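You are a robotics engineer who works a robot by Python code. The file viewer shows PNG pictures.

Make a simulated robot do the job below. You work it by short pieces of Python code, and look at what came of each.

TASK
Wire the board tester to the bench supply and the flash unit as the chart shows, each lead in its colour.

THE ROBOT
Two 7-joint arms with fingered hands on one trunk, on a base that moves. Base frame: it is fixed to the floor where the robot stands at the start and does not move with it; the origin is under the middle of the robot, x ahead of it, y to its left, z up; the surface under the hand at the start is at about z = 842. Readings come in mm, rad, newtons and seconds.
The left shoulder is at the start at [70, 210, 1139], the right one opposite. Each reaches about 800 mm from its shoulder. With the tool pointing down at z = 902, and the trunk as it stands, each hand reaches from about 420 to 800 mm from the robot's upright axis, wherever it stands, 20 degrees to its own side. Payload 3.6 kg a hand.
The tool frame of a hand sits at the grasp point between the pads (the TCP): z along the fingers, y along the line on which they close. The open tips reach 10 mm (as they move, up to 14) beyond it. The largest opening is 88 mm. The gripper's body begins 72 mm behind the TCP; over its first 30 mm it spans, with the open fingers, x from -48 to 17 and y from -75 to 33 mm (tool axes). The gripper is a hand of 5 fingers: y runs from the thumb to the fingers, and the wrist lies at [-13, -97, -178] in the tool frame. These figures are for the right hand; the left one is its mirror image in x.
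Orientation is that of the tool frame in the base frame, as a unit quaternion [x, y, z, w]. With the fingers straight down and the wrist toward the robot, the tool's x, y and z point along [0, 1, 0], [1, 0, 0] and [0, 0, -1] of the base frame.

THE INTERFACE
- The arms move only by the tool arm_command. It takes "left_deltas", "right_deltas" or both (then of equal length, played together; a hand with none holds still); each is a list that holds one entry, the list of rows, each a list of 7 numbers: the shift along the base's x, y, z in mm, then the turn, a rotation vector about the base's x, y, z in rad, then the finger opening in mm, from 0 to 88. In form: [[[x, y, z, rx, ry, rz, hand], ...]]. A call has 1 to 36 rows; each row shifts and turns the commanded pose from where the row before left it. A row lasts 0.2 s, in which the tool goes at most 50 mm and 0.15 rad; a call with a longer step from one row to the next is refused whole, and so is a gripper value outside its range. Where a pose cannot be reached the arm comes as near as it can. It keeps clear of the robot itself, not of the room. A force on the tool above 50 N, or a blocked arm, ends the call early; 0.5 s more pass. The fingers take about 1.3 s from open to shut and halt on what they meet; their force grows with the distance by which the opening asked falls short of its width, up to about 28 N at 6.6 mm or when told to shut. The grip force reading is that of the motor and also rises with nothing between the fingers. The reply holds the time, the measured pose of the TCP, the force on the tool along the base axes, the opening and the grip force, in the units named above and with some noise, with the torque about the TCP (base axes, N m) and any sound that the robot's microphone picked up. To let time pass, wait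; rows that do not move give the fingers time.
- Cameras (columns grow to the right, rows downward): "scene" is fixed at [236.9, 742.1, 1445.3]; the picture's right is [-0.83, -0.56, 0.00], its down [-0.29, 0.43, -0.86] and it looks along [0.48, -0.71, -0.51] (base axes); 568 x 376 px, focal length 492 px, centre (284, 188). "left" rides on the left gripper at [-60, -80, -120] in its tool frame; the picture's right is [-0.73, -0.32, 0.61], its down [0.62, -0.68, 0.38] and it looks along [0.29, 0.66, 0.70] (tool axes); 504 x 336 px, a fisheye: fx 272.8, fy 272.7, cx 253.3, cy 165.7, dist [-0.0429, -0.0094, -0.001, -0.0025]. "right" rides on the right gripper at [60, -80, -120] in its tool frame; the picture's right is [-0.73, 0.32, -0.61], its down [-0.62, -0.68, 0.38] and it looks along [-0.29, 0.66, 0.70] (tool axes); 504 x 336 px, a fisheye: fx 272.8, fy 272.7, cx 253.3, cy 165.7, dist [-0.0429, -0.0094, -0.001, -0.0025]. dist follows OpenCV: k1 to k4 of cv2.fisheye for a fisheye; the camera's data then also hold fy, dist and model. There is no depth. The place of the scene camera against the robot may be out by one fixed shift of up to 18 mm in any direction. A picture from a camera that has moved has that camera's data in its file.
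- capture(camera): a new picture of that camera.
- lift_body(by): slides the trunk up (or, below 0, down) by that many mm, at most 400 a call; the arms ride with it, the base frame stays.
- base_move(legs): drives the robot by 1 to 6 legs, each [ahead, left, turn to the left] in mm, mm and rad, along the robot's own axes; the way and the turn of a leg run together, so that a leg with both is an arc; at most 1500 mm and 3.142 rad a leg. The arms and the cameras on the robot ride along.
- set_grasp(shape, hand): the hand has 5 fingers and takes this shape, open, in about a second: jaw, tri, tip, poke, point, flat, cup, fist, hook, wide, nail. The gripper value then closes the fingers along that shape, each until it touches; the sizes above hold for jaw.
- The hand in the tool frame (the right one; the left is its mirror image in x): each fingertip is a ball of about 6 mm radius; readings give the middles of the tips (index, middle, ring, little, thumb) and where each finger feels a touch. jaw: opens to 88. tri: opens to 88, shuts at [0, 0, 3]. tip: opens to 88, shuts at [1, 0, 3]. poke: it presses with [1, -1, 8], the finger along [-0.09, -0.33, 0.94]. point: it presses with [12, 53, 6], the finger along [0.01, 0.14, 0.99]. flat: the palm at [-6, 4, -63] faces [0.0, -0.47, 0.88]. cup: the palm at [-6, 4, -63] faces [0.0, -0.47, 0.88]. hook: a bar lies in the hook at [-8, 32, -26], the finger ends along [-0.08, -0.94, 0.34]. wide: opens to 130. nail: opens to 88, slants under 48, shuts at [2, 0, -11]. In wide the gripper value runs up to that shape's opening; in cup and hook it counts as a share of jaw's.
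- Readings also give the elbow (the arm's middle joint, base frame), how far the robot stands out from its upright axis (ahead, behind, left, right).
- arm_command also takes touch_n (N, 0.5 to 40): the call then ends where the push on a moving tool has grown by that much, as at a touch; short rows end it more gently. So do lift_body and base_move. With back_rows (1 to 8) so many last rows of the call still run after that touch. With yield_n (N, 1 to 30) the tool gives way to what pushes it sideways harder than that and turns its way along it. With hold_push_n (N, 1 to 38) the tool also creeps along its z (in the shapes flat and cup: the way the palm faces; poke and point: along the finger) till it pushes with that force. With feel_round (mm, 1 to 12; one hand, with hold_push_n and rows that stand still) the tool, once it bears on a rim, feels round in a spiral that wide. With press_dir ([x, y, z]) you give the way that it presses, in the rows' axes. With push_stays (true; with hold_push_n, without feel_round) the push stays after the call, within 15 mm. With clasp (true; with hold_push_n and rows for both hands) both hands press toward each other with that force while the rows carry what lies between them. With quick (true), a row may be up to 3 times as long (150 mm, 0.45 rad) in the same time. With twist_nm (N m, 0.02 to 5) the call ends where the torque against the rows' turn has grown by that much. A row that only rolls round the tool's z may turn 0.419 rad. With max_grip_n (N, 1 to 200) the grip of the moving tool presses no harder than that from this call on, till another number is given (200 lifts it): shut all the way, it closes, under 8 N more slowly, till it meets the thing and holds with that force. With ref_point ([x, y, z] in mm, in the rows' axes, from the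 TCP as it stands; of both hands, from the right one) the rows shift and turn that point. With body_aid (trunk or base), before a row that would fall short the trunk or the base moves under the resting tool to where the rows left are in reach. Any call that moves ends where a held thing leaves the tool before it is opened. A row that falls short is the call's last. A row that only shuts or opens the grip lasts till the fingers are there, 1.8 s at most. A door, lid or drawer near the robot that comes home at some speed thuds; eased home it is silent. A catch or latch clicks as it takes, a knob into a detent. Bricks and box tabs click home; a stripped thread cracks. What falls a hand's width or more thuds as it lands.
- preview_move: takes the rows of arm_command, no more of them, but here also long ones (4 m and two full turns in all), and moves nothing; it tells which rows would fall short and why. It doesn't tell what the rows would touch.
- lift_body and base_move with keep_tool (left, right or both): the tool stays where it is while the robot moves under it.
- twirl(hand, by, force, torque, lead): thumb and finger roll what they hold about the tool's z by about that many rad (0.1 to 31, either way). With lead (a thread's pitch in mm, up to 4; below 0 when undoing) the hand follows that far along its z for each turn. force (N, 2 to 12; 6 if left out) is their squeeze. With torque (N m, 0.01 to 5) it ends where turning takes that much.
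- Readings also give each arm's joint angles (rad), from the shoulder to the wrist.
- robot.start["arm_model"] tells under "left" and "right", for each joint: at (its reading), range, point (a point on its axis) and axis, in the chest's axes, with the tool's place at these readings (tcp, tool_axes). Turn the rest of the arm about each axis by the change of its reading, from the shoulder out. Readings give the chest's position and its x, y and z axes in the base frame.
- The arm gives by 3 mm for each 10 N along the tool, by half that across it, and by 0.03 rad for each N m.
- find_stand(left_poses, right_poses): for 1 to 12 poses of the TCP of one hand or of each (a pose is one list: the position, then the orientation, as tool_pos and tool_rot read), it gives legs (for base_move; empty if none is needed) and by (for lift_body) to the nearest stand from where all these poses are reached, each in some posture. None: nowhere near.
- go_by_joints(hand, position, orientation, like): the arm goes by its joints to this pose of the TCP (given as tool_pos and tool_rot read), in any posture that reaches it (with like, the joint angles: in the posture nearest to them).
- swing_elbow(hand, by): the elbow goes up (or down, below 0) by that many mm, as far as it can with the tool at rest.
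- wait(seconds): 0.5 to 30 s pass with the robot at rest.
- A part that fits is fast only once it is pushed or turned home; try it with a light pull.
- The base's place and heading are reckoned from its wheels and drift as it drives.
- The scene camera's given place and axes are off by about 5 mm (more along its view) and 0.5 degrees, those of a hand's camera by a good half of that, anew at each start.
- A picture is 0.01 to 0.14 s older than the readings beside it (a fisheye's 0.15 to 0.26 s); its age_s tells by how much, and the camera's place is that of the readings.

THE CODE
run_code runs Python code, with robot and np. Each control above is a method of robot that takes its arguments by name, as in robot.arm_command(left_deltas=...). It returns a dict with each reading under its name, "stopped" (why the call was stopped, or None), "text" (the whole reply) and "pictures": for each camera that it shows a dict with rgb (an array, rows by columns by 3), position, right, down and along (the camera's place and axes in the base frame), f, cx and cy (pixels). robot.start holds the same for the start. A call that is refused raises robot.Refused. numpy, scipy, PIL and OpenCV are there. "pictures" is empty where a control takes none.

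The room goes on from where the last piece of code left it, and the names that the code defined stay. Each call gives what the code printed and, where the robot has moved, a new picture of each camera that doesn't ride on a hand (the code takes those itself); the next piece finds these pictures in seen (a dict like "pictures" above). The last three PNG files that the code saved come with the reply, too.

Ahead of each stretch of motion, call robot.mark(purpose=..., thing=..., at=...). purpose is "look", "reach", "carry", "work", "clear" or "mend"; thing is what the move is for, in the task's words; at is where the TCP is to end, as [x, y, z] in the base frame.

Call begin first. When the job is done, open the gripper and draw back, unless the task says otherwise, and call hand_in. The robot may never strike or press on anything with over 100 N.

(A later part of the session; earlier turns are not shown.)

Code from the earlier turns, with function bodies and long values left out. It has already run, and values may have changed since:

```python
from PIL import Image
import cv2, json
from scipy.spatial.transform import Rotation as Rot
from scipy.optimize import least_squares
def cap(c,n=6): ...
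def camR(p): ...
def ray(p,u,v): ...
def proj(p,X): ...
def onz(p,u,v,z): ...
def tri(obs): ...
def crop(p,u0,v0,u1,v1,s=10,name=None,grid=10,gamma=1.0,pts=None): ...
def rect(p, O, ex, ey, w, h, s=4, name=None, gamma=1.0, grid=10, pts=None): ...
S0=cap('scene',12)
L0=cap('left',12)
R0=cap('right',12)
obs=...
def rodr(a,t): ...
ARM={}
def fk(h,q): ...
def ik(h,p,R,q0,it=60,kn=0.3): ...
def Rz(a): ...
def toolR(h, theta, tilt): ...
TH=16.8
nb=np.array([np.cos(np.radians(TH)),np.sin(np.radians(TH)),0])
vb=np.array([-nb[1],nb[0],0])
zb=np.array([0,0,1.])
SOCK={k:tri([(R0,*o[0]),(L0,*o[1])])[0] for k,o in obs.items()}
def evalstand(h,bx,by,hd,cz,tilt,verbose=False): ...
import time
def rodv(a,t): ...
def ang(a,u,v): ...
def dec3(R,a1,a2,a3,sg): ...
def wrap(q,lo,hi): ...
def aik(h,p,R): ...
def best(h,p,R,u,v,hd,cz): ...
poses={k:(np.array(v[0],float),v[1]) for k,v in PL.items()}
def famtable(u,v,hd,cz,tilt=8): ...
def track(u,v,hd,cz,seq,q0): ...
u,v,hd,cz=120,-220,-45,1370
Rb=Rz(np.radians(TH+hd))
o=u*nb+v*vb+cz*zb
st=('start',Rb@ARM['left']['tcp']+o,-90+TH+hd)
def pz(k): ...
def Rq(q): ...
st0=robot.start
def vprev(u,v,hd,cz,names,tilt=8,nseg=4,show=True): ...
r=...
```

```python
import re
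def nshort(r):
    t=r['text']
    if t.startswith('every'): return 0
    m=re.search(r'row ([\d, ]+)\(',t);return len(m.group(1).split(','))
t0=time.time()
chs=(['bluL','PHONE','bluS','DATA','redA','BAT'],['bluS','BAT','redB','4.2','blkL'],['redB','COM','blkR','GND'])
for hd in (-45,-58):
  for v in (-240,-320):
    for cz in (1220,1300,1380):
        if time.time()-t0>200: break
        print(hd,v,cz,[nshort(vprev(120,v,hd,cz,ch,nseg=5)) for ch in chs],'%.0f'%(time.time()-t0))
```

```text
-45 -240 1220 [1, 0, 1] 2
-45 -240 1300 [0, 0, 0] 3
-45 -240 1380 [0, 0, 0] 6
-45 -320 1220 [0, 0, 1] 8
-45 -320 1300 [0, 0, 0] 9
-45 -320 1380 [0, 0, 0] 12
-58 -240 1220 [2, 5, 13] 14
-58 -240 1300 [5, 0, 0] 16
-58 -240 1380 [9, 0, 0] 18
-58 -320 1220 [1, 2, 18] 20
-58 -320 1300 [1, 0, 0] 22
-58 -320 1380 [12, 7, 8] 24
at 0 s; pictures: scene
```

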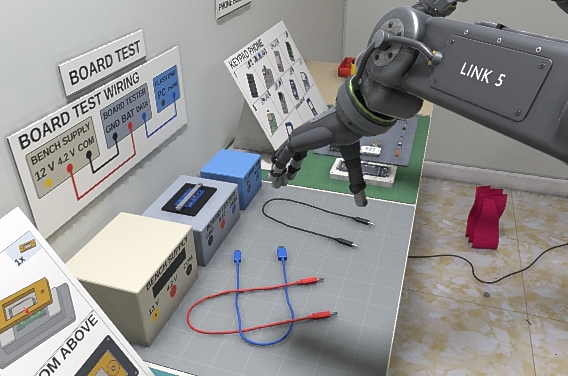

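```python
print([nshort(vprev(120,-280,-45,1340,ch,nseg=5)) for ch in chs])
def brief(r):
    ks=['time_s','stopped','left_tool_pos','left_tool_rot','left_ft_force','left_wrist_torque','left_opening','left_grip_force','left_joint angles','robot x, y, heading','chest position']
    print({k.replace('left_',''):r.get(k) for k in ks})
    known=('time_s','left_','right_','trunk travel','robot x','stands out','chest ')
    for l in r['text'].split('\n'):
        if l and (not l.startswith(known) or 'touch' in l or 'mean' in l): print('  >',l)
tgt=120*nb-280*vb;th=np.radians(TH-45)
V=np.array([[np.sin(th)/th,-(1-np.cos(th))/th],[(1-np.cos(th))/th,np.sin(th)/th]])
leg=np.linalg.solve(V,tgt[:2]);print(tgt,leg,th)
robot.mark(purpose='reach',thing='big plug of the blue lead',at=[650,151,850])
r=robot.lift_body(by=200);brief(r)
Lup=cap('left',6);Rup=cap('right',6)
r=robot.base_move(legs=[[float(leg[0]),float(leg[1]),float(th)]]);brief(r);last=r
L1=cap('left',8)
crop(L1,0,0,504,336,3,'a.png',grid=20)
```

```text
[0, 1, 0]
[ 195.81 -233.37    0.  ] [ 249.27 -180.45] -0.4921828490624009
{'time_s': 3.1, 'stopped': None, 'tool_pos': [476.9, 308.9, 1332.2], 'tool_rot': [0.707, 0.707, -0.001, 0.0], 'ft_force': [-0.2, -0.9, 0.1], 'wrist_torque': [0.02, 0.02, 0.0], 'opening': 87.5, 'grip_force': 0.0, 'joint angles': [-0.136, 2.155, 0.394, 2.009, 1.782, -0.988, 0.712], 'robot x, y, heading': [-2.8, 1.5, -0.003], 'chest position': [4.7, 0.9, 1338.6]}
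{'time_s': 6.1, 'stopped': None, 'tool_pos': [761.1, -192.0, 1332.3], 'tool_rot': [0.861, 0.509, -0.002, 0.001], 'ft_force': [1.1, -0.4, -0.2], 'wrist_torque': [0.0, 0.02, -0.01], 'opening': 87.5, 'grip_force': 0.1, 'joint angles': [-0.134, 2.155, 0.394, 2.009, 1.784, -0.99, 0.712], 'robot x, y, heading': [194.7, -233.0, -0.503], 'chest position': [196.5, -231.9, 1338.7]}
at 6 s; pictures: scene, a.png
```

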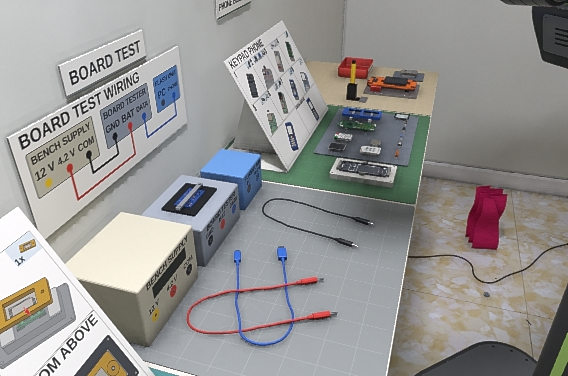

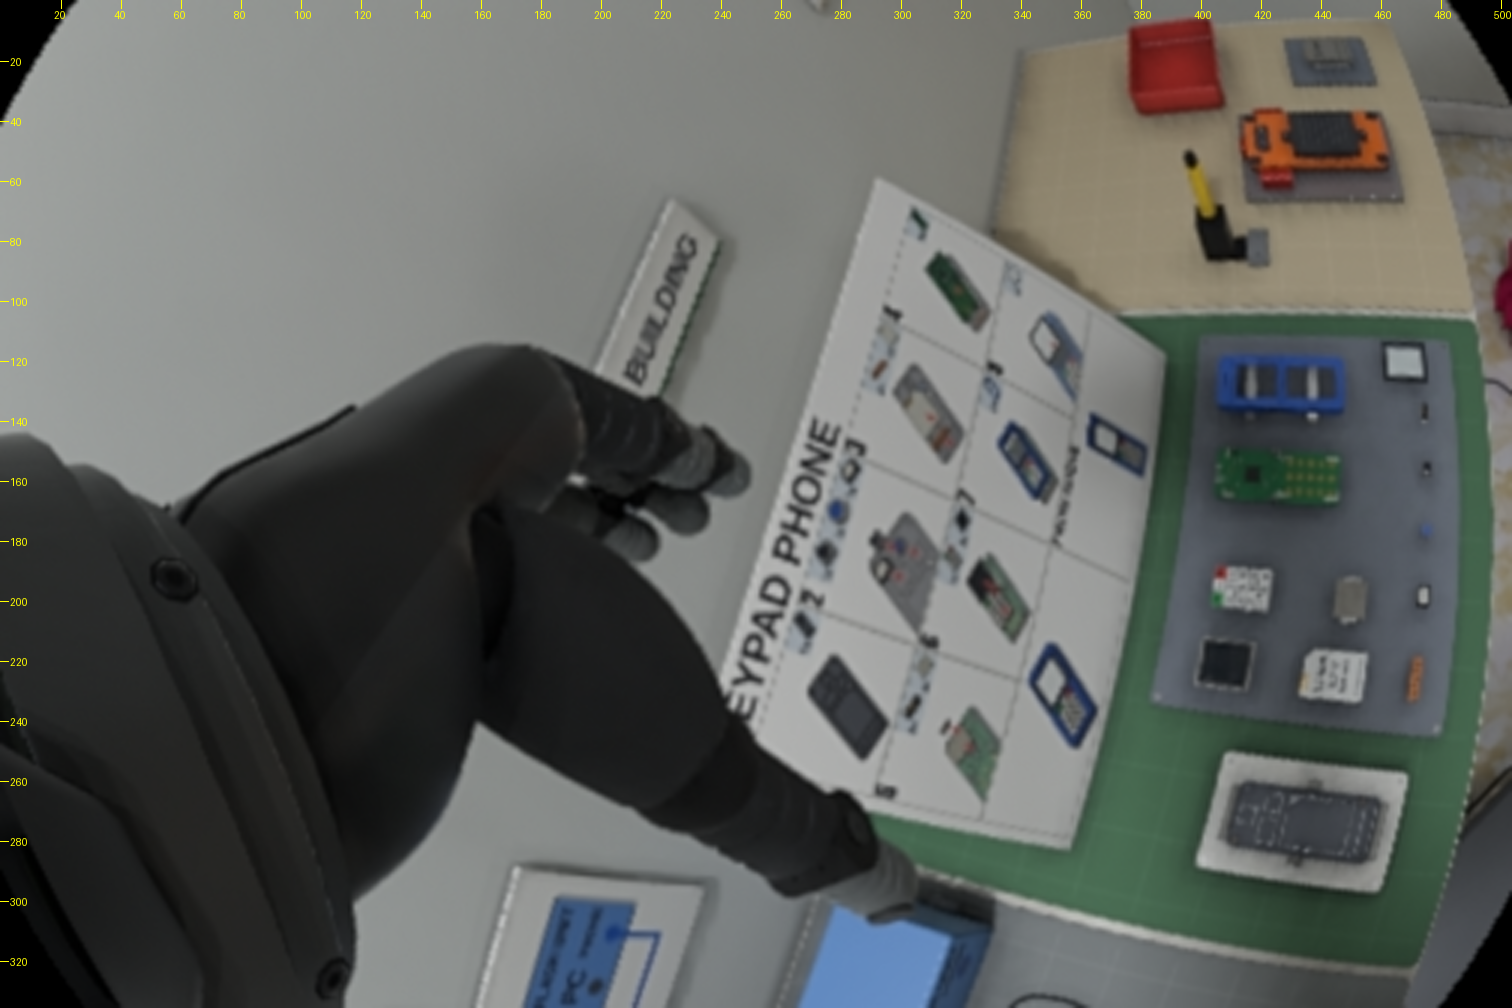

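```python
def rd(n=6):
    rs=[robot.capture(camera='left') for i in range(n)]
    return rs
def state(n=8):
    rs=rd(n)
    p=np.mean([r['left_tool_pos'] for r in rs],0);R=Rot.from_quat([r['left_tool_rot'] for r in rs]).mean().as_matrix()
    return p,R
def path_rows(p0,R0_,p1,R1,o0,o1,via=None,vmax=42,wmax=0.13,rv=None,nmin=2,ease=True,rot_span=(0,1),op_span=(0,1)):
    pts=[np.array(p0,float)]+[np.array(v,float) for v in (via or [])]+[np.array(p1,float)]
    def bez(s):
        q=list(pts)
        while len(q)>1: q=[a+(b-a)*s for a,b in zip(q[:-1],q[1:])]
        return q[0]
    ss=np.linspace(0,1,201);C=np.array([bez(s) for s in ss]);Ls=np.r_[0,np.cumsum(np.linalg.norm(np.diff(C,axis=0),axis=1))]
    Rf=(lambda s: Rot.from_rotvec(Rot.from_matrix(R1@R0_.T).as_rotvec()*s).as_matrix()@R0_) if rv is None else rv
    for N in range(nmin,80):
        t=np.linspace(0,1,N+1);s=(0.45*t+0.55*(3*t**2-2*t**3)) if ease else t
        Pp=np.array([[np.interp(x*Ls[-1],Ls,C[:,i]) for i in range(3)] for x in s]) if Ls[-1]>1e-6 else np.array([pts[0]]*(N+1))
        Rs=[Rf(np.clip((x-rot_span[0])/(rot_span[1]-rot_span[0]),0,1)) for x in s]
        dp=np.diff(Pp,axis=0);dr=np.array([Rot.from_matrix(b@a.T).as_rotvec() for a,b in zip(Rs[:-1],Rs[1:])])
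        if np.linalg.norm(dp,axis=1).max()<=vmax and np.linalg.norm(dr,axis=1).max()<=wmax: break
    op=o0+(o1-o0)*np.clip((s[1:]-op_span[0])/(op_span[1]-op_span[0]),0,1)
    return np.c_[dp,dr,op]
def prev(rows):
    r=robot.preview_move(left_deltas=[np.array(rows).tolist()]);print('preview:',r['text'].split('left fingertips')[0].strip());return r['text'].startswith('every')
def go(rows,**kw):
    global last
    last=robot.arm_command(left_deltas=[np.array(rows,float).tolist()],**kw);brief(last);return last
def snap(n=8):
    rs=rd(n);ps=[r['pictures']['left'] for r in rs];p=dict(ps[-1])
    p['rgb']=np.mean([q['rgb'].astype(float) for q in ps],0)
    for k in ['position','right','down','along']: p[k]=np.mean([q[k] for q in ps],0)
    p['R']=camR(p)
    try:
        p['tp']=np.mean([r['left_tool_pos'] for r in rs],0);p['tR']=Rot.from_quat([r['left_tool_rot'] for r in rs]).mean().as_matrix();p['tips']=np.mean([r['left_fingertips'] for r in rs],0)
    except KeyError as e: print('no',e)
    return p
r=robot.capture(camera='left');print(r.keys())
r=robot.set_grasp(shape='tri',hand='left');brief(r);print(r['left_fingertips']);last=r
p0=np.array(r['left_tool_pos']);Ra=Rq(r['left_tool_rot'])
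rows=path_rows(p0,Ra,[640,135,1010],toolR('left',-52,0),88,44,via=[[670,40,1180]])
print(len(rows))
if prev(rows):
    go(rows);print(last['left_fingertips'])
    L2=snap();crop(L2,0,0,504,336,3,'a.png',grid=20)
```

```text
dict_keys(['stopped', 'text', 'taken', 'pictures'])
{'time_s': 7.0, 'stopped': None, 'tool_pos': [761.8, -193.1, 1333.0], 'tool_rot': [0.861, 0.509, -0.002, 0.0], 'ft_force': [0.1, -0.2, 1.4], 'wrist_torque': [0.01, 0.01, -0.02], 'opening': 86.3, 'grip_force': 0.1, 'joint angles': [-0.136, 2.155, 0.396, 2.009, 1.784, -0.99, 0.712], 'robot x, y, heading': [194.8, -233.0, -0.503], 'chest position': [197.4, -234.2, 1337.7]}
[[-7.1, 49.0, 1.8], [6.9, 50.4, 3.0], [21.2, -5.8, -42.5], [31.4, -8.0, -45.7], [-0.3, -49.8, 1.2]]
15
preview: every row is in reach
{'time_s': 11.3, 'stopped': None, 'tool_pos': [636.4, 135.7, 1011.7], 'tool_rot': [0.439, 0.899, 0.0, 0.0], 'ft_force': [0.6, -0.6, 0.0], 'wrist_torque': [0.0, 0.03, -0.01], 'opening': 44.0, 'grip_force': 0.1, 'joint angles': [0.852, 2.065, -1.772, 2.307, 0.33, -0.925, 2.143], 'robot x, y, heading': [194.8, -233.0, -0.503], 'chest position': [195.7, -233.0, 1338.4]}
  > left joints allow a turn about the tool's z of: [6.109, -1.396]
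[[-7.4, 28.2, 3.4], [8.2, 27.5, 2.8], [21.1, -6.1, -45.7], [29.8, -7.7, -52.3], [0.1, -28.0, 1.6]]
no 'left_tool_pos'
at 11 s; pictures: scene, a.png
```

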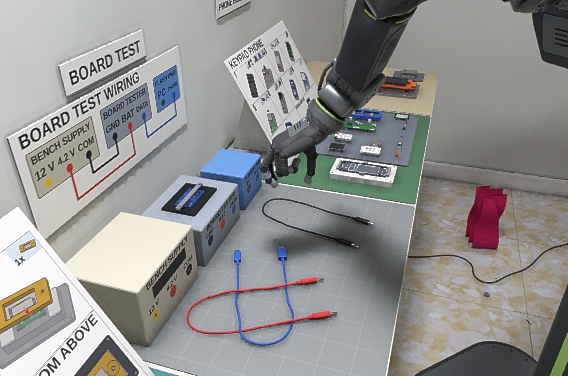

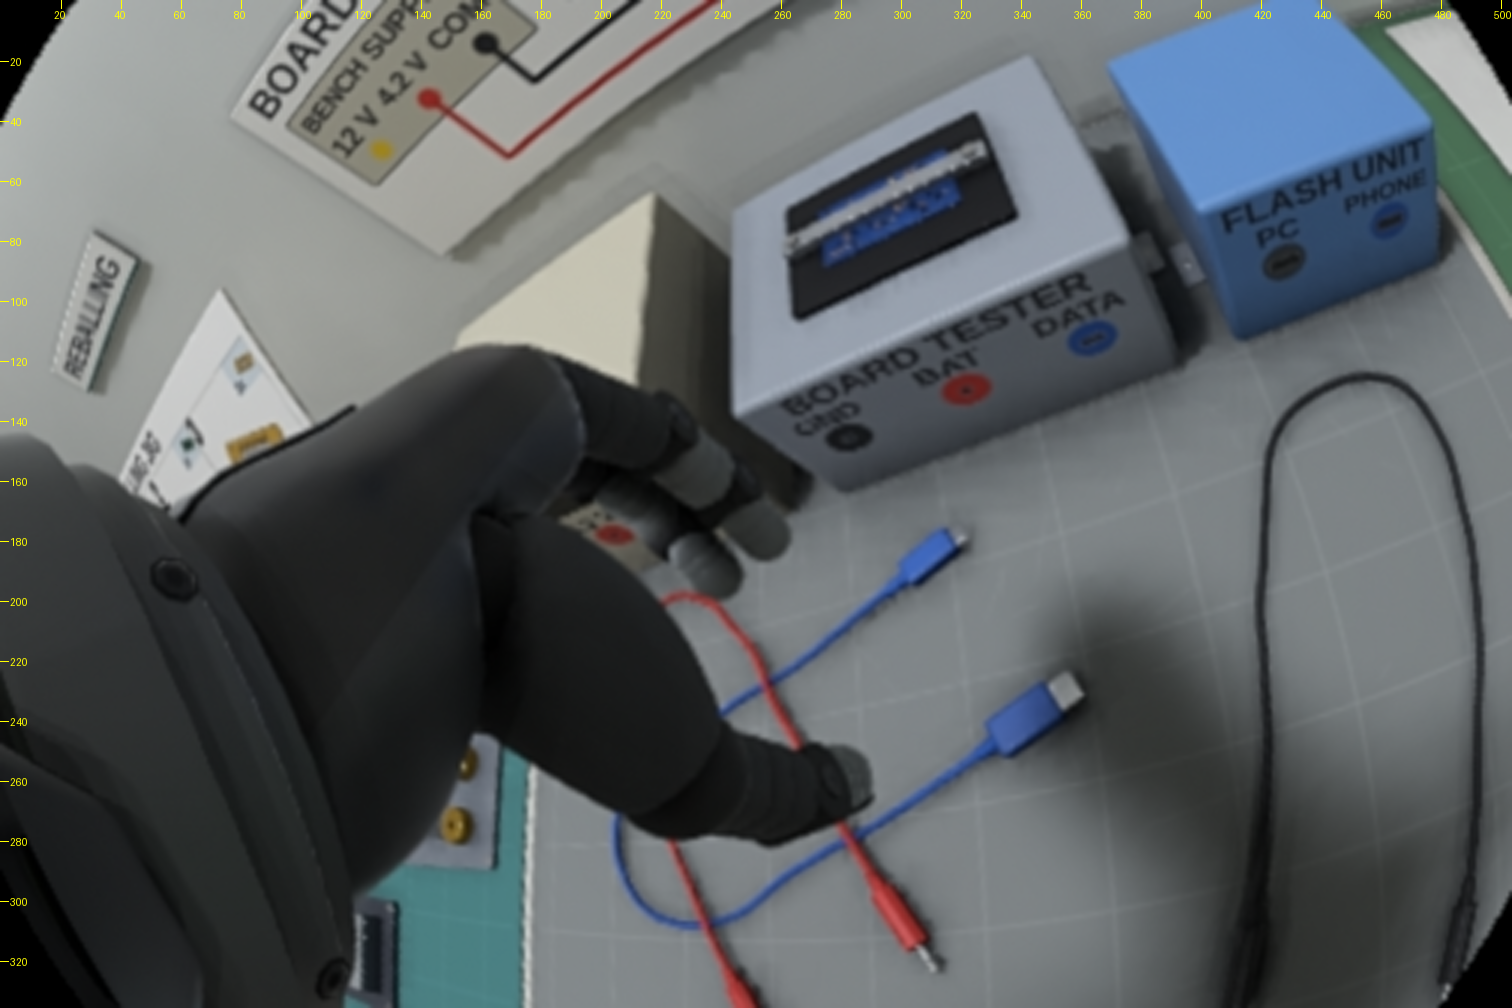

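```python
CT=np.array([-60,-80,-120.])
al=np.array([0.2884,0.6568,0.6968])
RC_list=[Rq(st0['left_tool_rot']).T@camR(L0),Rq(last['left_tool_rot']).T@camR(L2)]
RC=Rot.from_matrix(RC_list).mean().as_matrix();print(RC.T,[Rq(st0['left_tool_rot']).T@(L0['position']-st0['left_tool_pos']),Rq(last['left_tool_rot']).T@(L2['position']-last['left_tool_pos'])])
print(robot.capture(camera='left')['text'])
print(np.array([robot.capture(camera='left')['pictures']['left']['position'] for i in range(5)]))
L2=snap(24)
a=crop(L2,295,165,370,260,10,gamma=.7);b=crop(L2,340,55,480,130,10,gamma=.6);a.save('a.png');b.save('b.png')
crop(L2,260,110,345,160,14,'c.png',gamma=.6)
```

```text
[[-0.72 -0.32  0.61]
 [ 0.62 -0.68  0.38]
 [ 0.29  0.66  0.7 ]] [array([ -62.24,  -79.3 , -120.72]), array([ -61.93,  -80.12, -119.6 ])]
taken
[[ 611.3   37.6 1131.3]
 [ 611.3   37.6 1131.3]
 [ 611.3   37.6 1131.3]
 [ 611.3   37.6 1131.3]
 [ 611.3   37.6 1131.3]]
no 'left_tool_pos'
at 11 s; pictures: a.png, b.png, c.png
```

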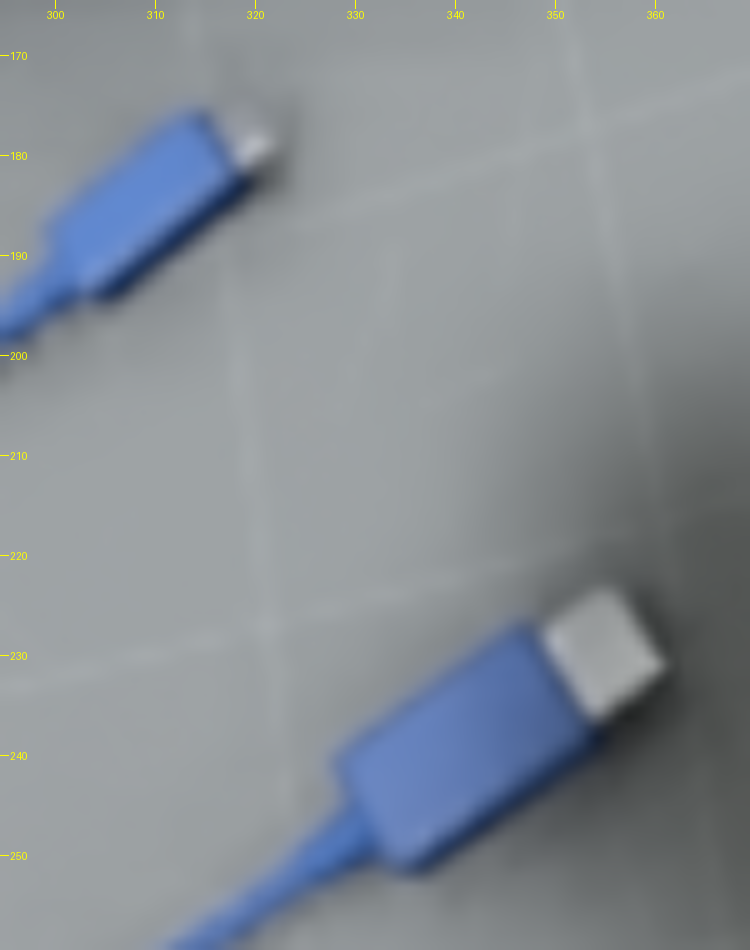

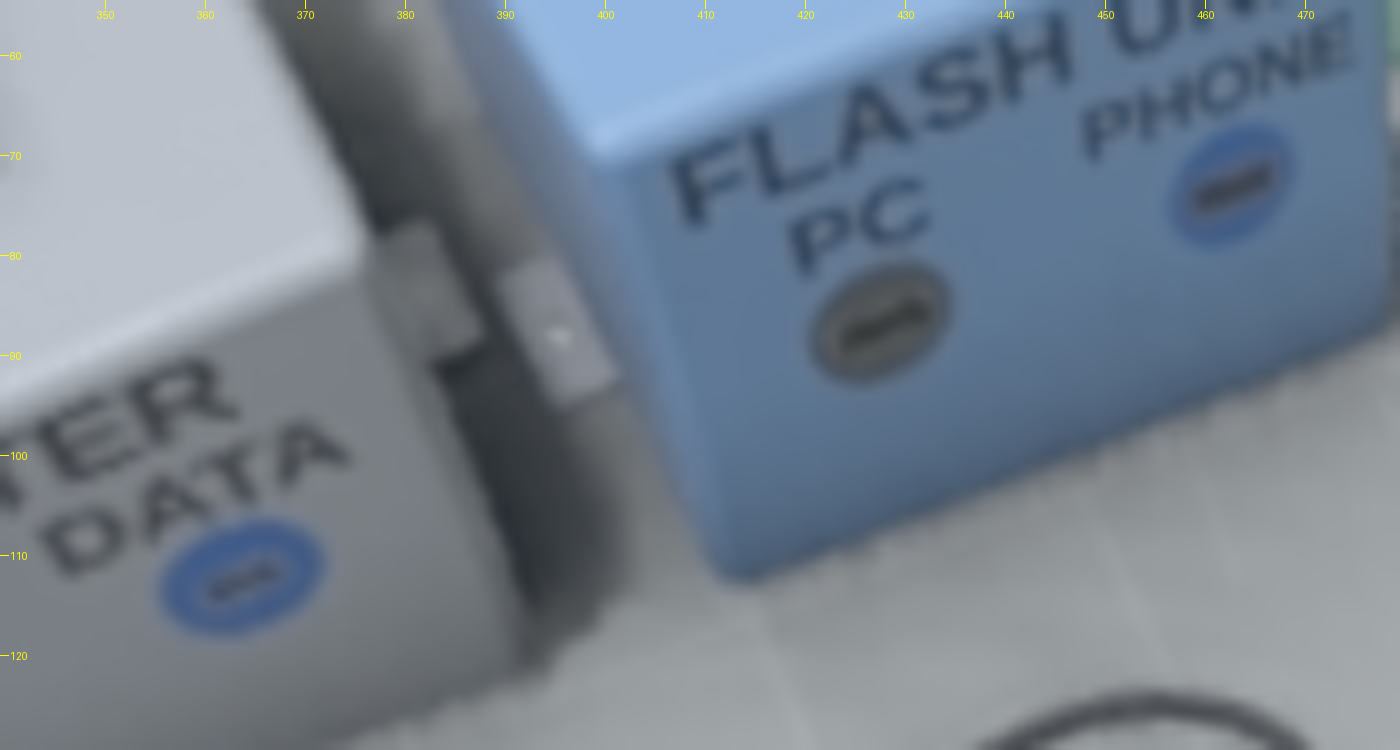

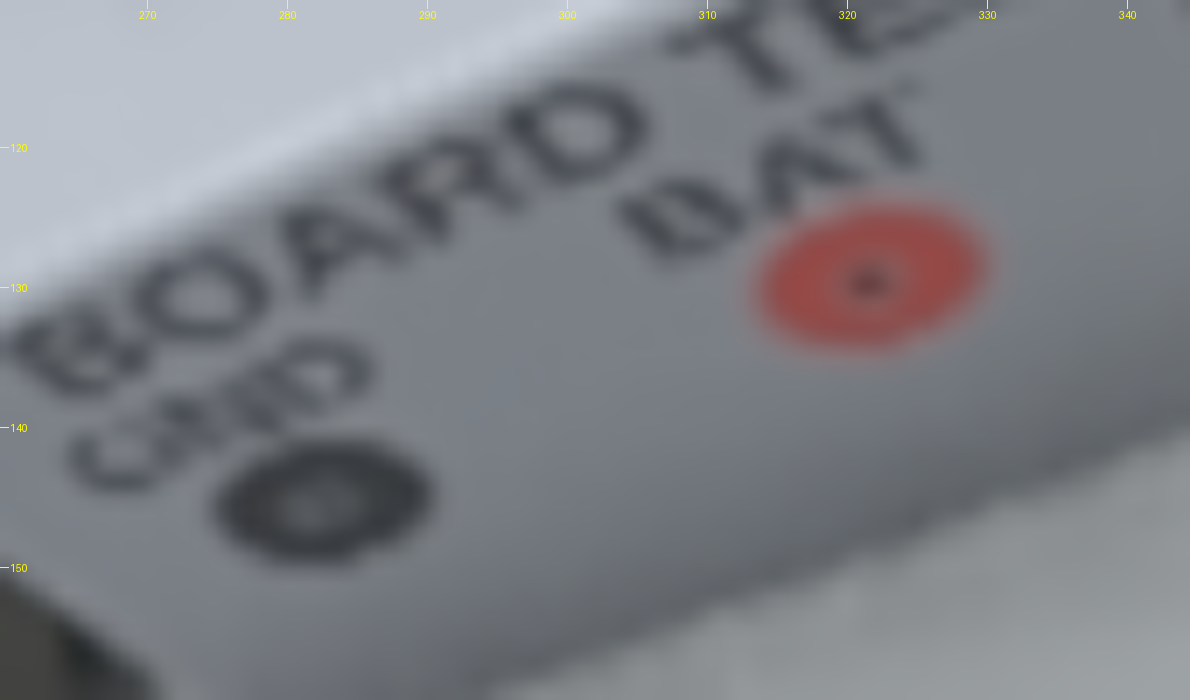

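```python
def withpose(p,r):
    p['tp']=np.array(r['left_tool_pos']);p['tR']=Rq(r['left_tool_rot']);p['tips']=np.array(r['left_fingertips']);p['q']=np.array(r['left_joint angles']);return p
withpose(L2,last);withpose(L0,st0)
def ballpts(p,c,r=6,n=24):
    d=c-p['position'];D=np.linalg.norm(d);d/=D;e1=np.cross(d,[0.3,0.2,1]);e1/=np.linalg.norm(e1);e2=np.cross(d,e1)
    t=np.linspace(0,2*np.pi,n,endpoint=False);return proj(p,c+r*(np.cos(t)[:,None]*e1+np.sin(t)[:,None]*e2))
pts=np.vstack([ballpts(L2,L2['tp']+L2['tR']@L2['tips'][i]) for i in (0,1,4)])
crop(L2,200,150,310,290,8,'a.png',gamma=.6,pts=pts)
rect(L2,[740,230,851],[0,-1,0],[-1,0,0],120,120,9,'b.png',gamma=.7)
O=SOCK['GND']+vb*40+zb*45
rect(L2,O,-vb,-zb,330,100,4.5,'c.png',gamma=.6,pts=list(SOCK.values()))
```

```text
at 11 s; pictures: a.png, b.png, c.png
```

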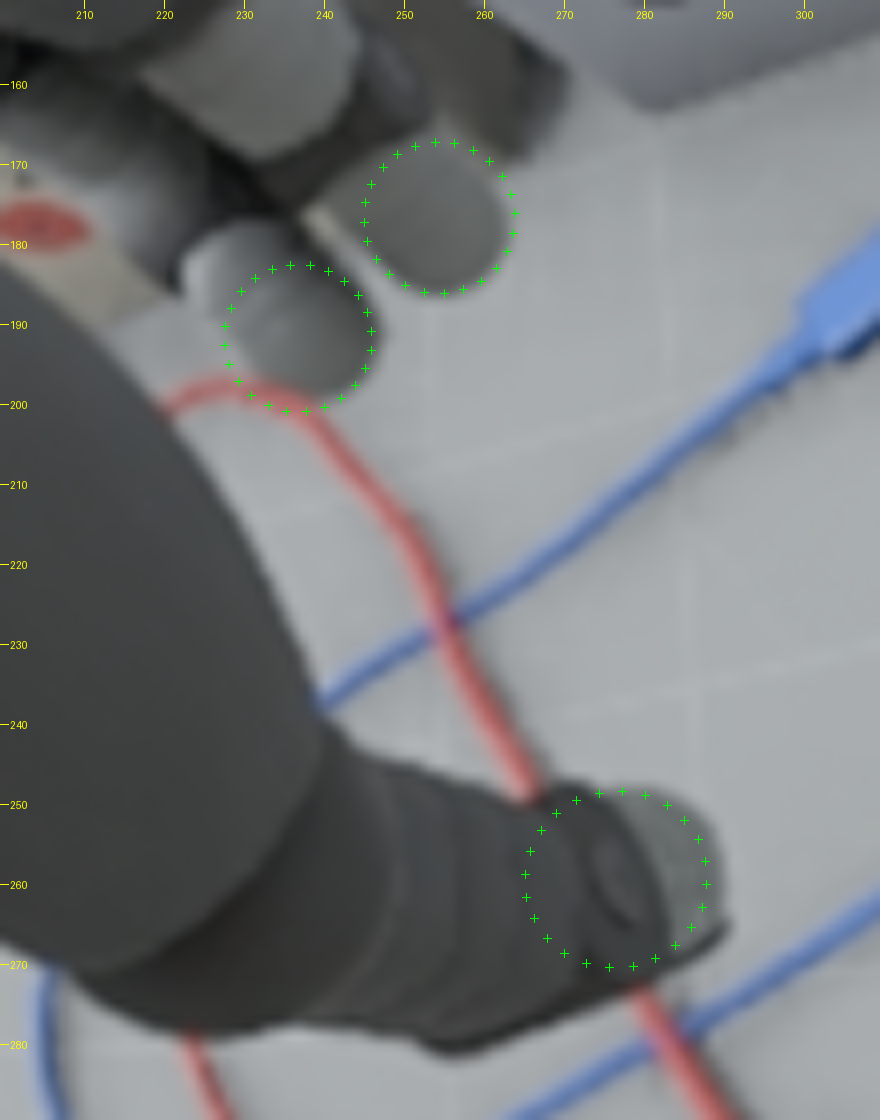

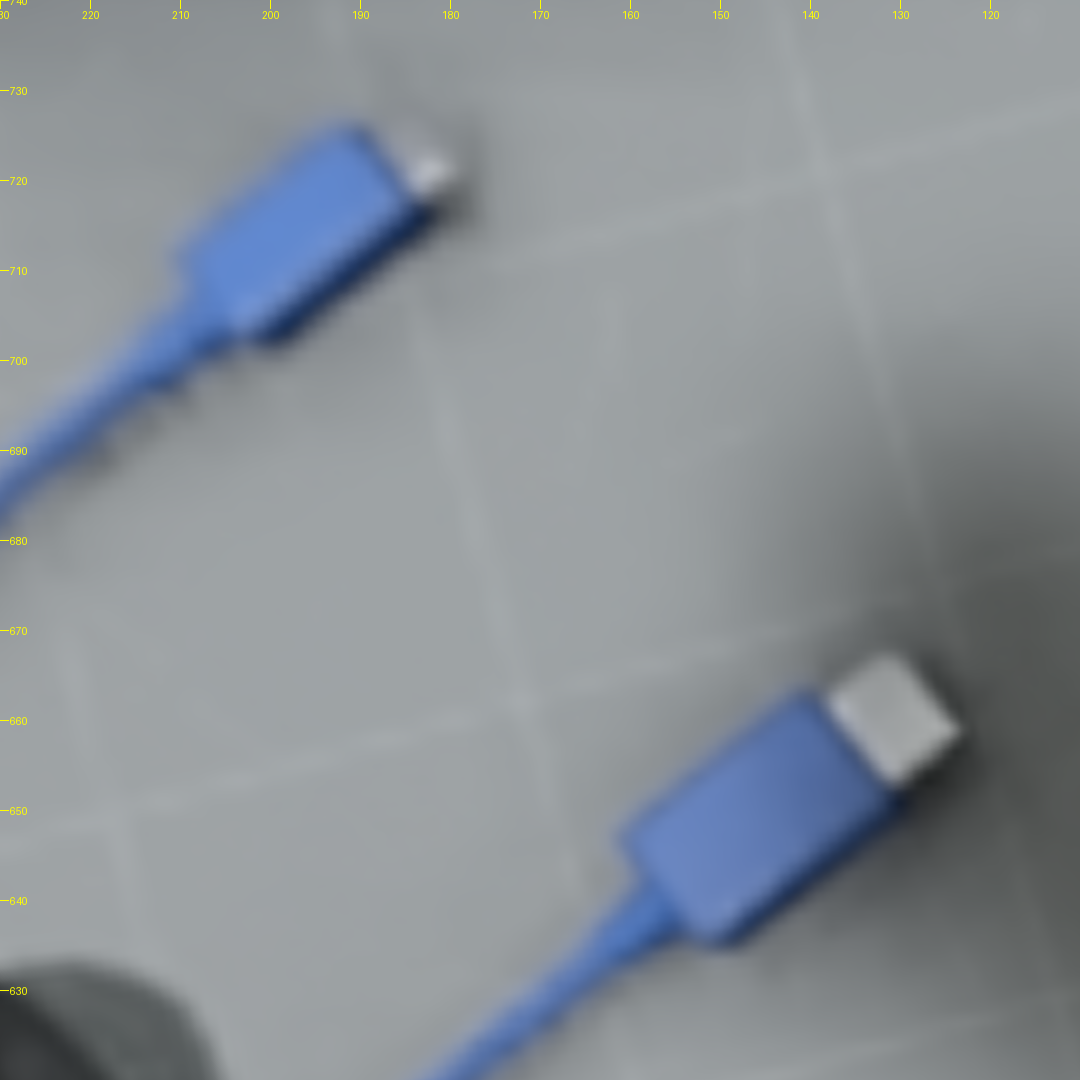

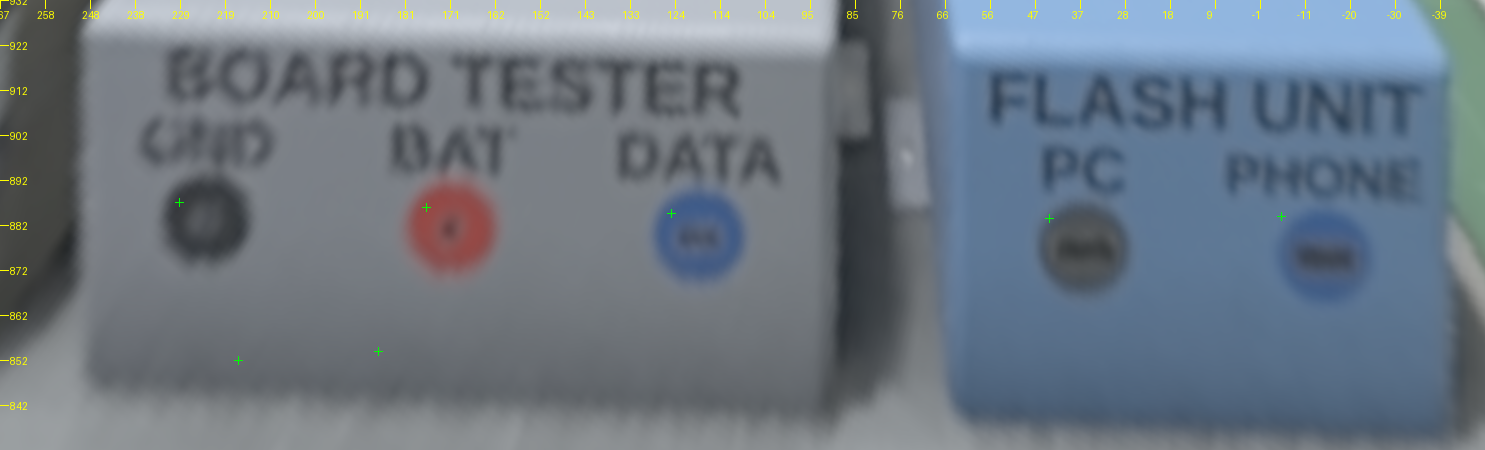

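```python
from scipy.ndimage import map_coordinates, gaussian_filter
def samp(p,X,order=3):
    uv=proj(p,X);img=p['rgb']
    return np.stack([map_coordinates(img[...,c],[uv[...,1].ravel(),uv[...,0].ravel()],order=order,mode='nearest').reshape(uv.shape[:-1]) for c in range(3)],-1)
def onplane(p,u,v,P0,n):
    d=ray(p,u,v);return p['position']+d*((P0-p['position'])@n)/(d@n)
def sockfit(p,uv0,U=788,Rr=10.0,skip=None):
    C=onplane(p,*uv0,U*nb,nb);t=np.linspace(0,2*np.pi,72,endpoint=False);rs=np.arange(7,14.01,.1)
    D=np.cos(t)[:,None]*vb+np.sin(t)[:,None]*zb
    for it in range(4):
        A=samp(p,C+rs[None,:,None]*D[:,None,:])
        low=np.sin(t)<0.45
        side=abs(np.sin(t))<.5
        ci=np.median(A[side][:,5:10].reshape(-1,3),0);co=np.median(A[low][:,-8:].reshape(-1,3),0)
        w=(ci-co)/((ci-co)@(ci-co));F=(A-co)@w
        re=np.full(len(t),np.nan)
        for i in range(len(t)):
            j=np.where((F[i,:-1]>=.5)&(F[i,1:]<.5))[0]
            if len(j): j=j[0];re[i]=rs[j]+.1*(F[i,j]-.5)/(F[i,j]-F[i,j+1])
        ok=~np.isnan(re)
        if skip is not None: ok&=~skip(t)
        if ok.sum()<20: return None
        f=lambda x:(re[ok]-(x[0]+x[1]*np.cos(t[ok])+x[2]*np.sin(t[ok])+x[3]*np.cos(2*t[ok])+x[4]*np.sin(2*t[ok])))
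        s=least_squares(lambda x:np.r_[f(x),x[3:]*1.0],[Rr,0,0,0,0],loss='cauchy',f_scale=.25)
        C=C+s.x[1]*vb+s.x[2]*zb
    return proj(p,C),s.x[0],np.median(abs(f(s.x))),C
names=['12V','4.2','COM','GND','BAT','DATA','PC','PHONE']
VIEW={'R0':R0,'L0':L0,'S0':S0,'L2':L2}
OBS={}
def addobs(vn,guess,U=788):
    for k,uv in guess.items():
        f=sockfit(VIEW[vn],uv,U)
        if f is None: print(vn,k,'fail');continue
        OBS[vn,k]=f[0];print(vn,k,f[0],f[0]-np.array(uv),'r %.2f res %.2f'%f[1:3])
for i,vn in enumerate(['R0','L0','S0']): addobs(vn,{k:obs[k][i] for k in names if not(vn=='R0' and k=='12V')})
addobs('L2',{'GND':(282.3,145.3),'BAT':(321.6,129.3),'DATA':(363.6,112.2),'PC':(427.4,86.5),'PHONE':(462.5,73)})
VIEW['Lup']=Lup;VIEW['Rup']=Rup
addobs('Lup',{k:proj(Lup,SOCK[k]) for k in names});addobs('Rup',{k:proj(Rup,SOCK[k]) for k in names[2:]})
```

```text
R0 4.2 [23.88 33.76] [0.13 0.16] r 9.93 res 0.07
R0 COM [39.59 41.51] [-0.01  0.01] r 9.97 res 0.07
R0 GND [68.53 56.13] [0.03 0.23] r 9.87 res 0.06
R0 BAT [89.96 67.12] [-0.04  0.12] r 10.09 res 0.07
R0 DATA [112.95  79.08] [-0.05  0.33] r 10.13 res 0.08
R0 PC [150.21  98.6 ] [-0.04  0.35] r 10.00 res 0.10
R0 PHONE [173.44 111.  ] [-0.06  0.6 ] r 9.53 res 0.12
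L0 12V [255.4  187.25] [-0.1  -0.05] r 10.20 res 0.09
L0 4.2 [273.65 164.04] [-0.05  0.04] r 9.98 res 0.10
L0 COM [291.91 140.54] [0.11 0.24] r 9.62 res 0.11
L0 GND [318.94 105.27] [0.14 0.07] r 9.95 res 0.11
L0 BAT [335.19  83.85] [-0.01  0.05] r 10.16 res 0.11
L0 DATA [350.09  64.17] [ 0.29 -0.03] r 10.01 res 0.11
L0 PC [369.95  37.35] [0.15 0.05] r 9.99 res 0.10
L0 PHONE [380.62  22.88] [0.12 0.18] r 9.50 res 0.09
S0 12V [155.19 314.61] [-0.01  0.11] r 10.16 res 0.10
S0 4.2 [172.89 290.58] [0.09 0.08] r 9.93 res 0.13
S0 COM [188.78 269.08] [0.28 0.28] r 9.78 res 0.24
S0 GND [210.19 240.02] [0.19 0.02] r 10.08 res 0.29
S0 BAT [222.38 223.55] [0.18 0.25] r 10.06 res 0.12
S0 DATA [233.51 208.48] [ 0.21 -0.02] r 10.01 res 0.14
S0 PC [248.65 187.92] [0.35 0.72] r 10.24 res 0.19
S0 PHONE [257.19 176.31] [0.19 0.11] r 10.06 res 0.29
L2 GND [282.69 145.53] [0.39 0.23] r 9.91 res 0.11
L2 BAT [321.78 129.45] [0.18 0.15] r 9.97 res 0.05
L2 DATA [363.8  112.45] [0.2  0.25] r 10.13 res 0.05
L2 PC [427.7   86.98] [0.3  0.48] r 10.26 res 0.04
L2 PHONE [462.84  73.28] [0.34 0.28] r 9.94 res 0.03
Lup 12V [303.99 213.88] [-1.59  0.66] r 10.90 res 0.10
Lup 4.2 [318.26 196.34] [-1.5   0.77] r 9.87 res 0.17
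Lup COM [332.22 178.4 ] [-1.44  0.87] r 9.87 res 0.19
Lup GND [352.78 150.77] [-1.28  0.72] r 10.05 res 0.23
Lup BAT [365.3  133.38] [-1.25  0.76] r 10.57 res 0.08
Lup DATA [376.87 116.65] [-0.95  0.67] r 10.21 res 0.13
Lup PC [392.81  92.53] [-0.91  0.63] r 10.46 res 0.16
Lup PHONE fail
Rup COM [36.8  98.77] [ 0.61 -1.49] r 10.01 res 0.12
Rup GND [ 60.78 112.06] [ 0.59 -1.28] r 9.83 res 0.11
Rup BAT [ 77.81 121.16] [ 0.45 -1.33] r 10.06 res 0.11
Rup DATA [ 95.81 130.52] [ 0.46 -1.04] r 10.02 res 0.10
Rup PC [124.58 145.06] [ 0.4  -0.89] r 10.20 res 0.06
Rup PHONE [142.65 153.82] [ 0.47 -0.91] r 9.83 res 0.11
at 11 s; pictures: none, as the robot has not moved
```

```python
RC=Rq(last['left_tool_rot']).T@camR(L2)
RC=Rot.from_matrix(RC_list).mean().as_matrix()
CTg=np.array([-62.1,-79.7,-120.2])
def toolpose(p):
    R=camR(p)@RC.T;return p['position']-R@CTg,R
def snap(n=12,r=None):
    p=cap('left',n);withpose(p,r or last);return p
def here():
    p=robot.capture(camera='left')['pictures']['left'];return toolpose(p)
p0,Ra=here()
rows=path_rows(p0,Ra,[648,147.5,885],toolR('left',-50.6,0),44,32,vmax=35)
if prev(rows):
    go(rows);print(last['left_fingertips'],here()[0])
    L3=snap(24);crop(L3,0,0,504,336,3,'a.png',grid=20)
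    rect(L3,[740,230,850],[0,-1,0],[-1,0,0],120,120,9,'b.png',gamma=.7)
```

```text
preview: every row is in reach
{'time_s': 12.8, 'stopped': None, 'tool_pos': [650.5, 146.4, 883.7], 'tool_rot': [0.428, 0.904, 0.002, 0.002], 'ft_force': [-0.3, 0.0, -0.8], 'wrist_torque': [0.0, -0.06, -0.01], 'opening': 31.8, 'grip_force': 0.2, 'joint angles': [0.841, 1.665, -2.04, 1.932, 0.07, -0.88, 2.541], 'robot x, y, heading': [194.8, -233.0, -0.503], 'chest position': [196.0, -233.1, 1338.4]}
  > left joints allow a turn about the tool's z of: [0.873, -1.396]
[[-7.7, 22.0, 3.0], [8.5, 21.9, 3.5], [21.1, -6.3, -46.4], [31.0, -6.4, -51.9], [-0.4, -22.3, 1.9]] [648.78 148.9  885.13]
at 13 s; pictures: scene, a.png, b.png
```

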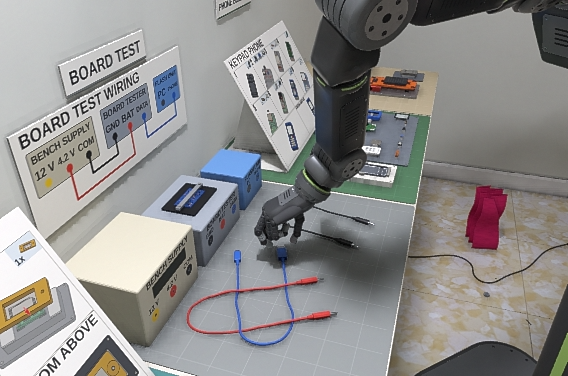

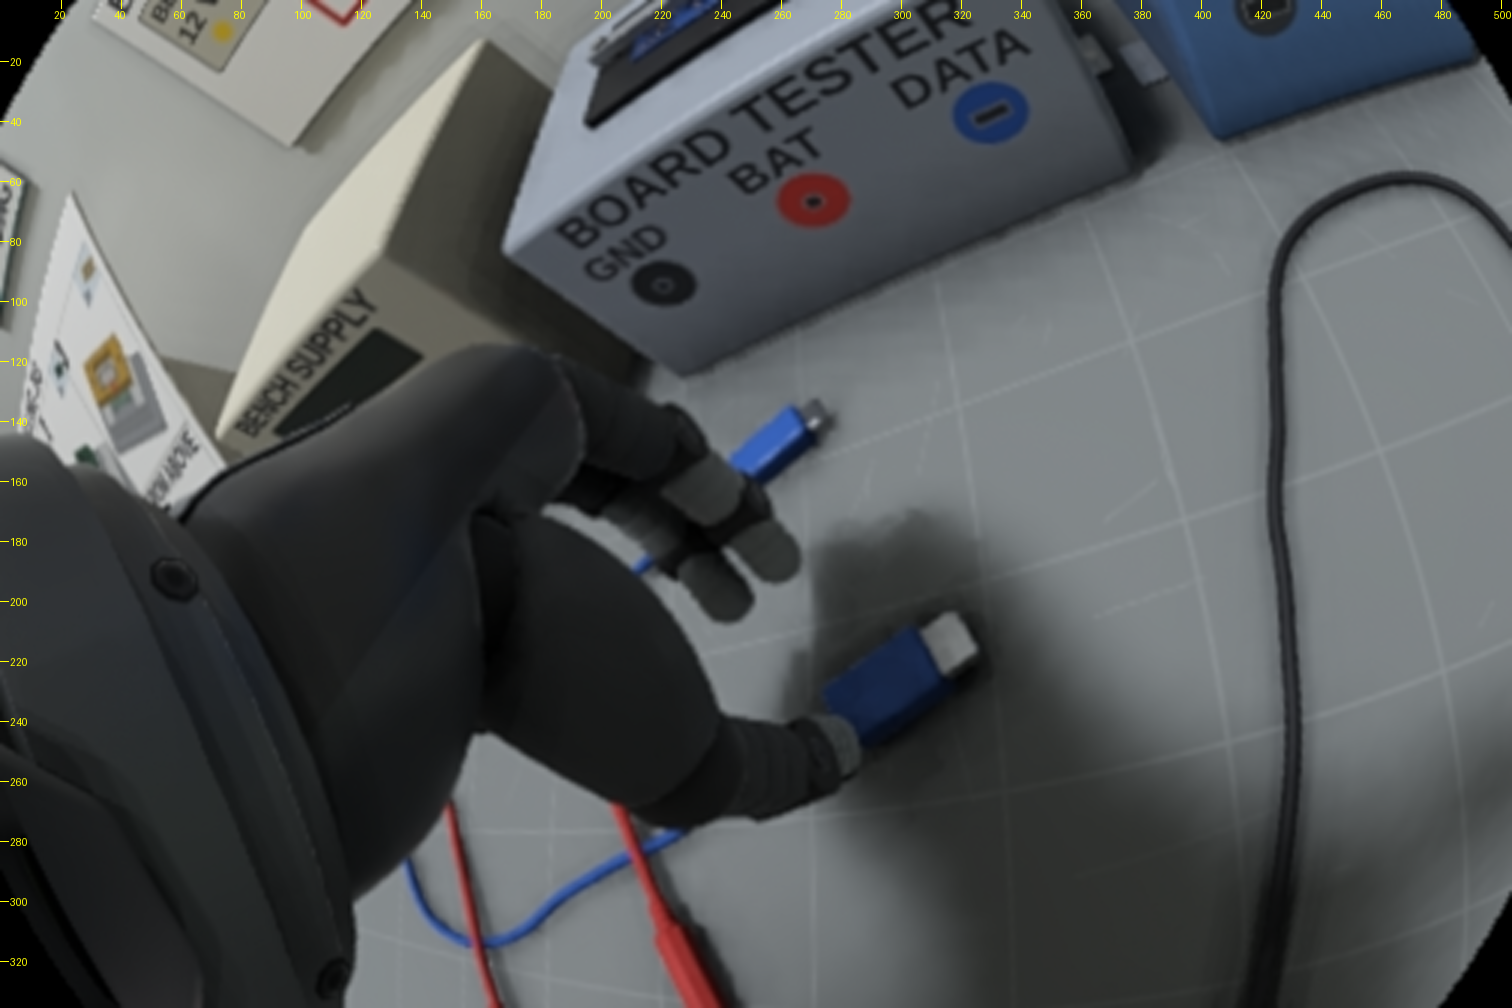

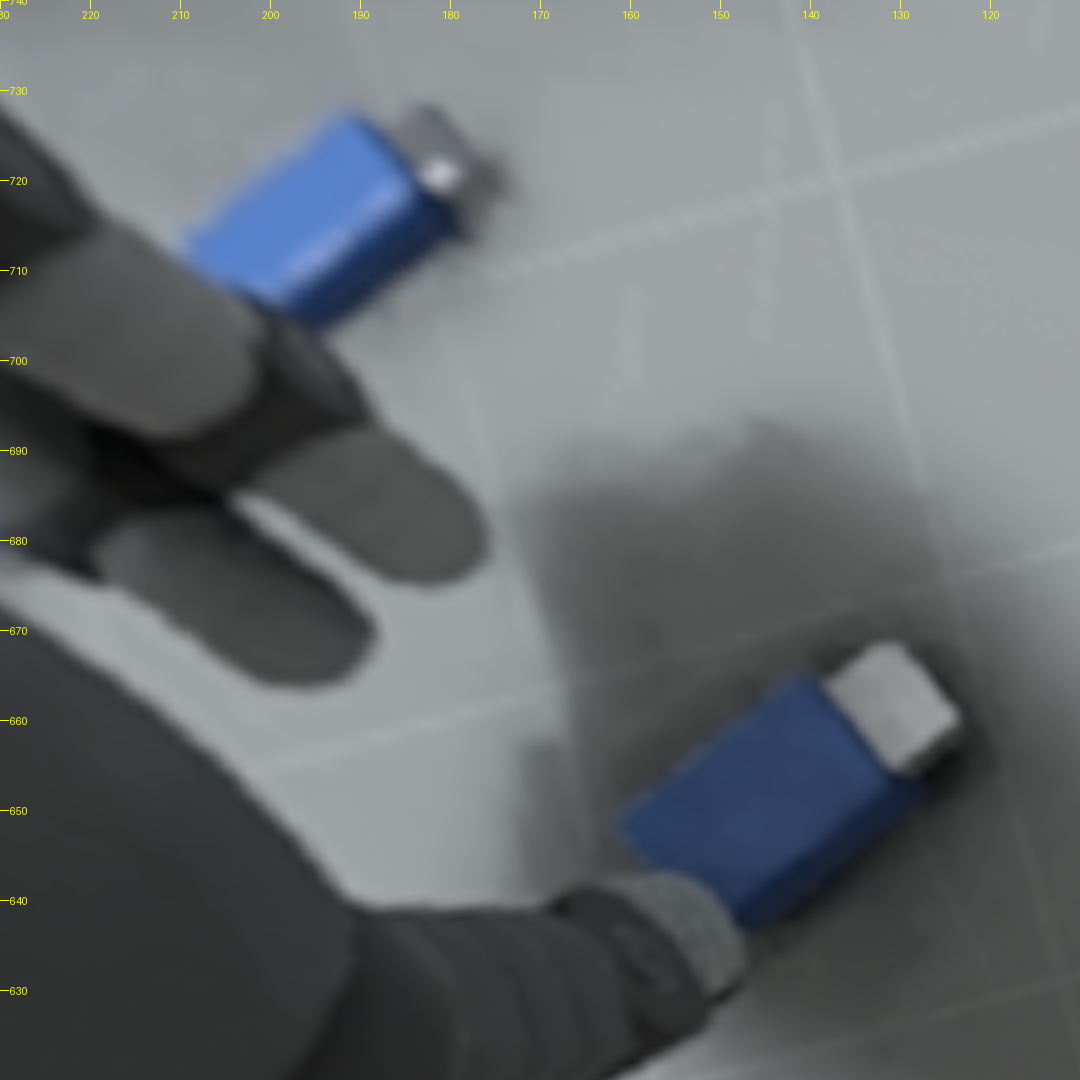

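```python
for i in range(3):
    p=robot.capture(camera='left')['pictures']['left'];print(p['position'],p['along'].round(4).tolist(),p['age_s'])
for p in (L0,L2,L3): print(p['tR'].T@(p['position']-p['tp']),np.degrees(Rot.from_matrix(RC.T@p['tR'].T@camR(p)).as_rotvec()))
print(L0['position'],Lup['position'],L1['position'])
for i in range(3):
    r=robot.wait(seconds=0.5);p=robot.capture(camera='left')['pictures']['left']
    print(r['left_tool_pos'],r['left_tool_rot'],r['chest position'],r['left_joint angles'],p['position'],p['along'].round(4).tolist(),r['left_ft_force'])
last=r
```

```text
[ 625.8   50.6 1005.4] [0.327, 0.6404, -0.6951] 0.228
[ 625.8   50.6 1005.4] [0.327, 0.6404, -0.6951] 0.228
[ 625.8   50.6 1005.4] [0.327, 0.6404, -0.6951] 0.228
[ -62.24  -79.3  -120.72] [0.05 0.09 0.05]
[ -61.93  -80.12 -119.6 ] [-0.05 -0.09 -0.05]
[ -58.68  -79.17 -122.01] [-0.03  0.23  0.05]
[ 398.4  246.8 1254. ] [ 398.9  248.7 1452.4] [ 662.9 -206.2 1454.4]
[650.8, 146.2, 883.6] [0.428, 0.904, 0.002, 0.002] [196.2, -233.0, 1338.4] [0.841, 1.665, -2.04, 1.932, 0.072, -0.88, 2.539] [ 626.2   50.3 1005.4] [0.3266, 0.6405, -0.6951] [0.1, -0.8, 0.0]
[650.7, 146.3, 883.7] [0.428, 0.904, 0.002, 0.002] [196.1, -233.1, 1338.4] [0.841, 1.665, -2.04, 1.934, 0.072, -0.88, 2.539] [ 626.1   50.4 1005.5] [0.3266, 0.6406, -0.6951] [0.0, -0.3, 0.3]
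[650.7, 146.3, 883.7] [0.428, 0.904, 0.002, 0.002] [196.0, -233.0, 1338.4] [0.841, 1.665, -2.04, 1.934, 0.072, -0.88, 2.539] [ 626.1   50.4 1005.5] [0.3266, 0.6406, -0.695] [-0.2, 0.2, -0.6]
at 14 s; pictures: scene
```

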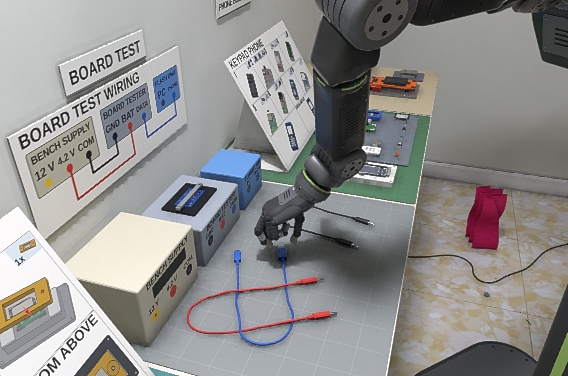

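```python
L3=snap(24);VIEW['L3']=L3
addobs('L3',{'GND':(220.8,94.3),'BAT':(270.5,66.4),'DATA':(329.8,37.2)})
def B(u,v,z): return np.asarray(u)[...,None]*nb+np.asarray(v)[...,None]*vb+np.asarray(z)[...,None]*zb
def toB(X): X=np.asarray(X);return np.stack([X@nb,X@vb,X[...,2]],-1)
def gridview(p,z=842,s=2.5):
    us=np.arange(800,440,-1/s);vs=np.arange(220,-310,-1/s);Vv,Uu=np.meshgrid(vs,us)
    uv=proj(p,B(Uu,Vv,z+0*Uu)).astype(np.float32)
    g=cv2.remap(p['rgb'].mean(2).astype(np.float32),uv[...,0],uv[...,1],cv2.INTER_CUBIC)
    h=(g-cv2.medianBlur(np.clip(g,0,255).astype(np.uint8),21))/(g+10)
    return h,us,vs
for vn in ('L2','L3','R0','L0'):
    h,us,vs=gridview(VIEW[vn]);hh=np.where(abs(h)<0.08,h,0)
    pu=hh.mean(1);pv=hh.mean(0)
    from scipy.signal import find_peaks
    print(vn,us[find_peaks(pu,distance=80,height=pu.max()*.3)[0]],vs[find_peaks(pv,distance=80,height=pv.max()*.3)[0]])
    if vn in('L2','L3'): Image.fromarray(np.clip(128+h*2000,0,255).astype(np.uint8)).save(vn+'.png')
```

```text
L3 GND [220.81  93.93] [ 0.01 -0.37] r 9.72 res 0.04
L3 BAT [270.86  66.04] [ 0.36 -0.36] r 9.84 res 0.03
L3 DATA [330.01  36.93] [ 0.21 -0.27] r 10.00 res 0.02
L2 [797.6 764.8 732.  684.  634.4 590.8 558.4] [ 216.8  178.4  145.6  105.6   65.2  -22.4  -73.2 -122.  -169.6 -220.  -300.8]
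L3 [796.4 732.4 686.8 641.2 592.4] [ 215.6  175.6  124.8   74.8   32.4  -26.   -74.4 -121.6 -169.6 -219.6 -268. ]
R0 [790.  738.8 688.8 639.2 589.2 539.6 490. ] [ -16.8  -66.  -115.2 -164.8 -214.  -263.2 -296.4]
L0 [787.6 735.2 688.8 638.4 590.4 541.2 492.  444.4] [  80.    30.8  -18.   -66.8 -292.4]
at 14 s; pictures: L2.png, L3.png
```

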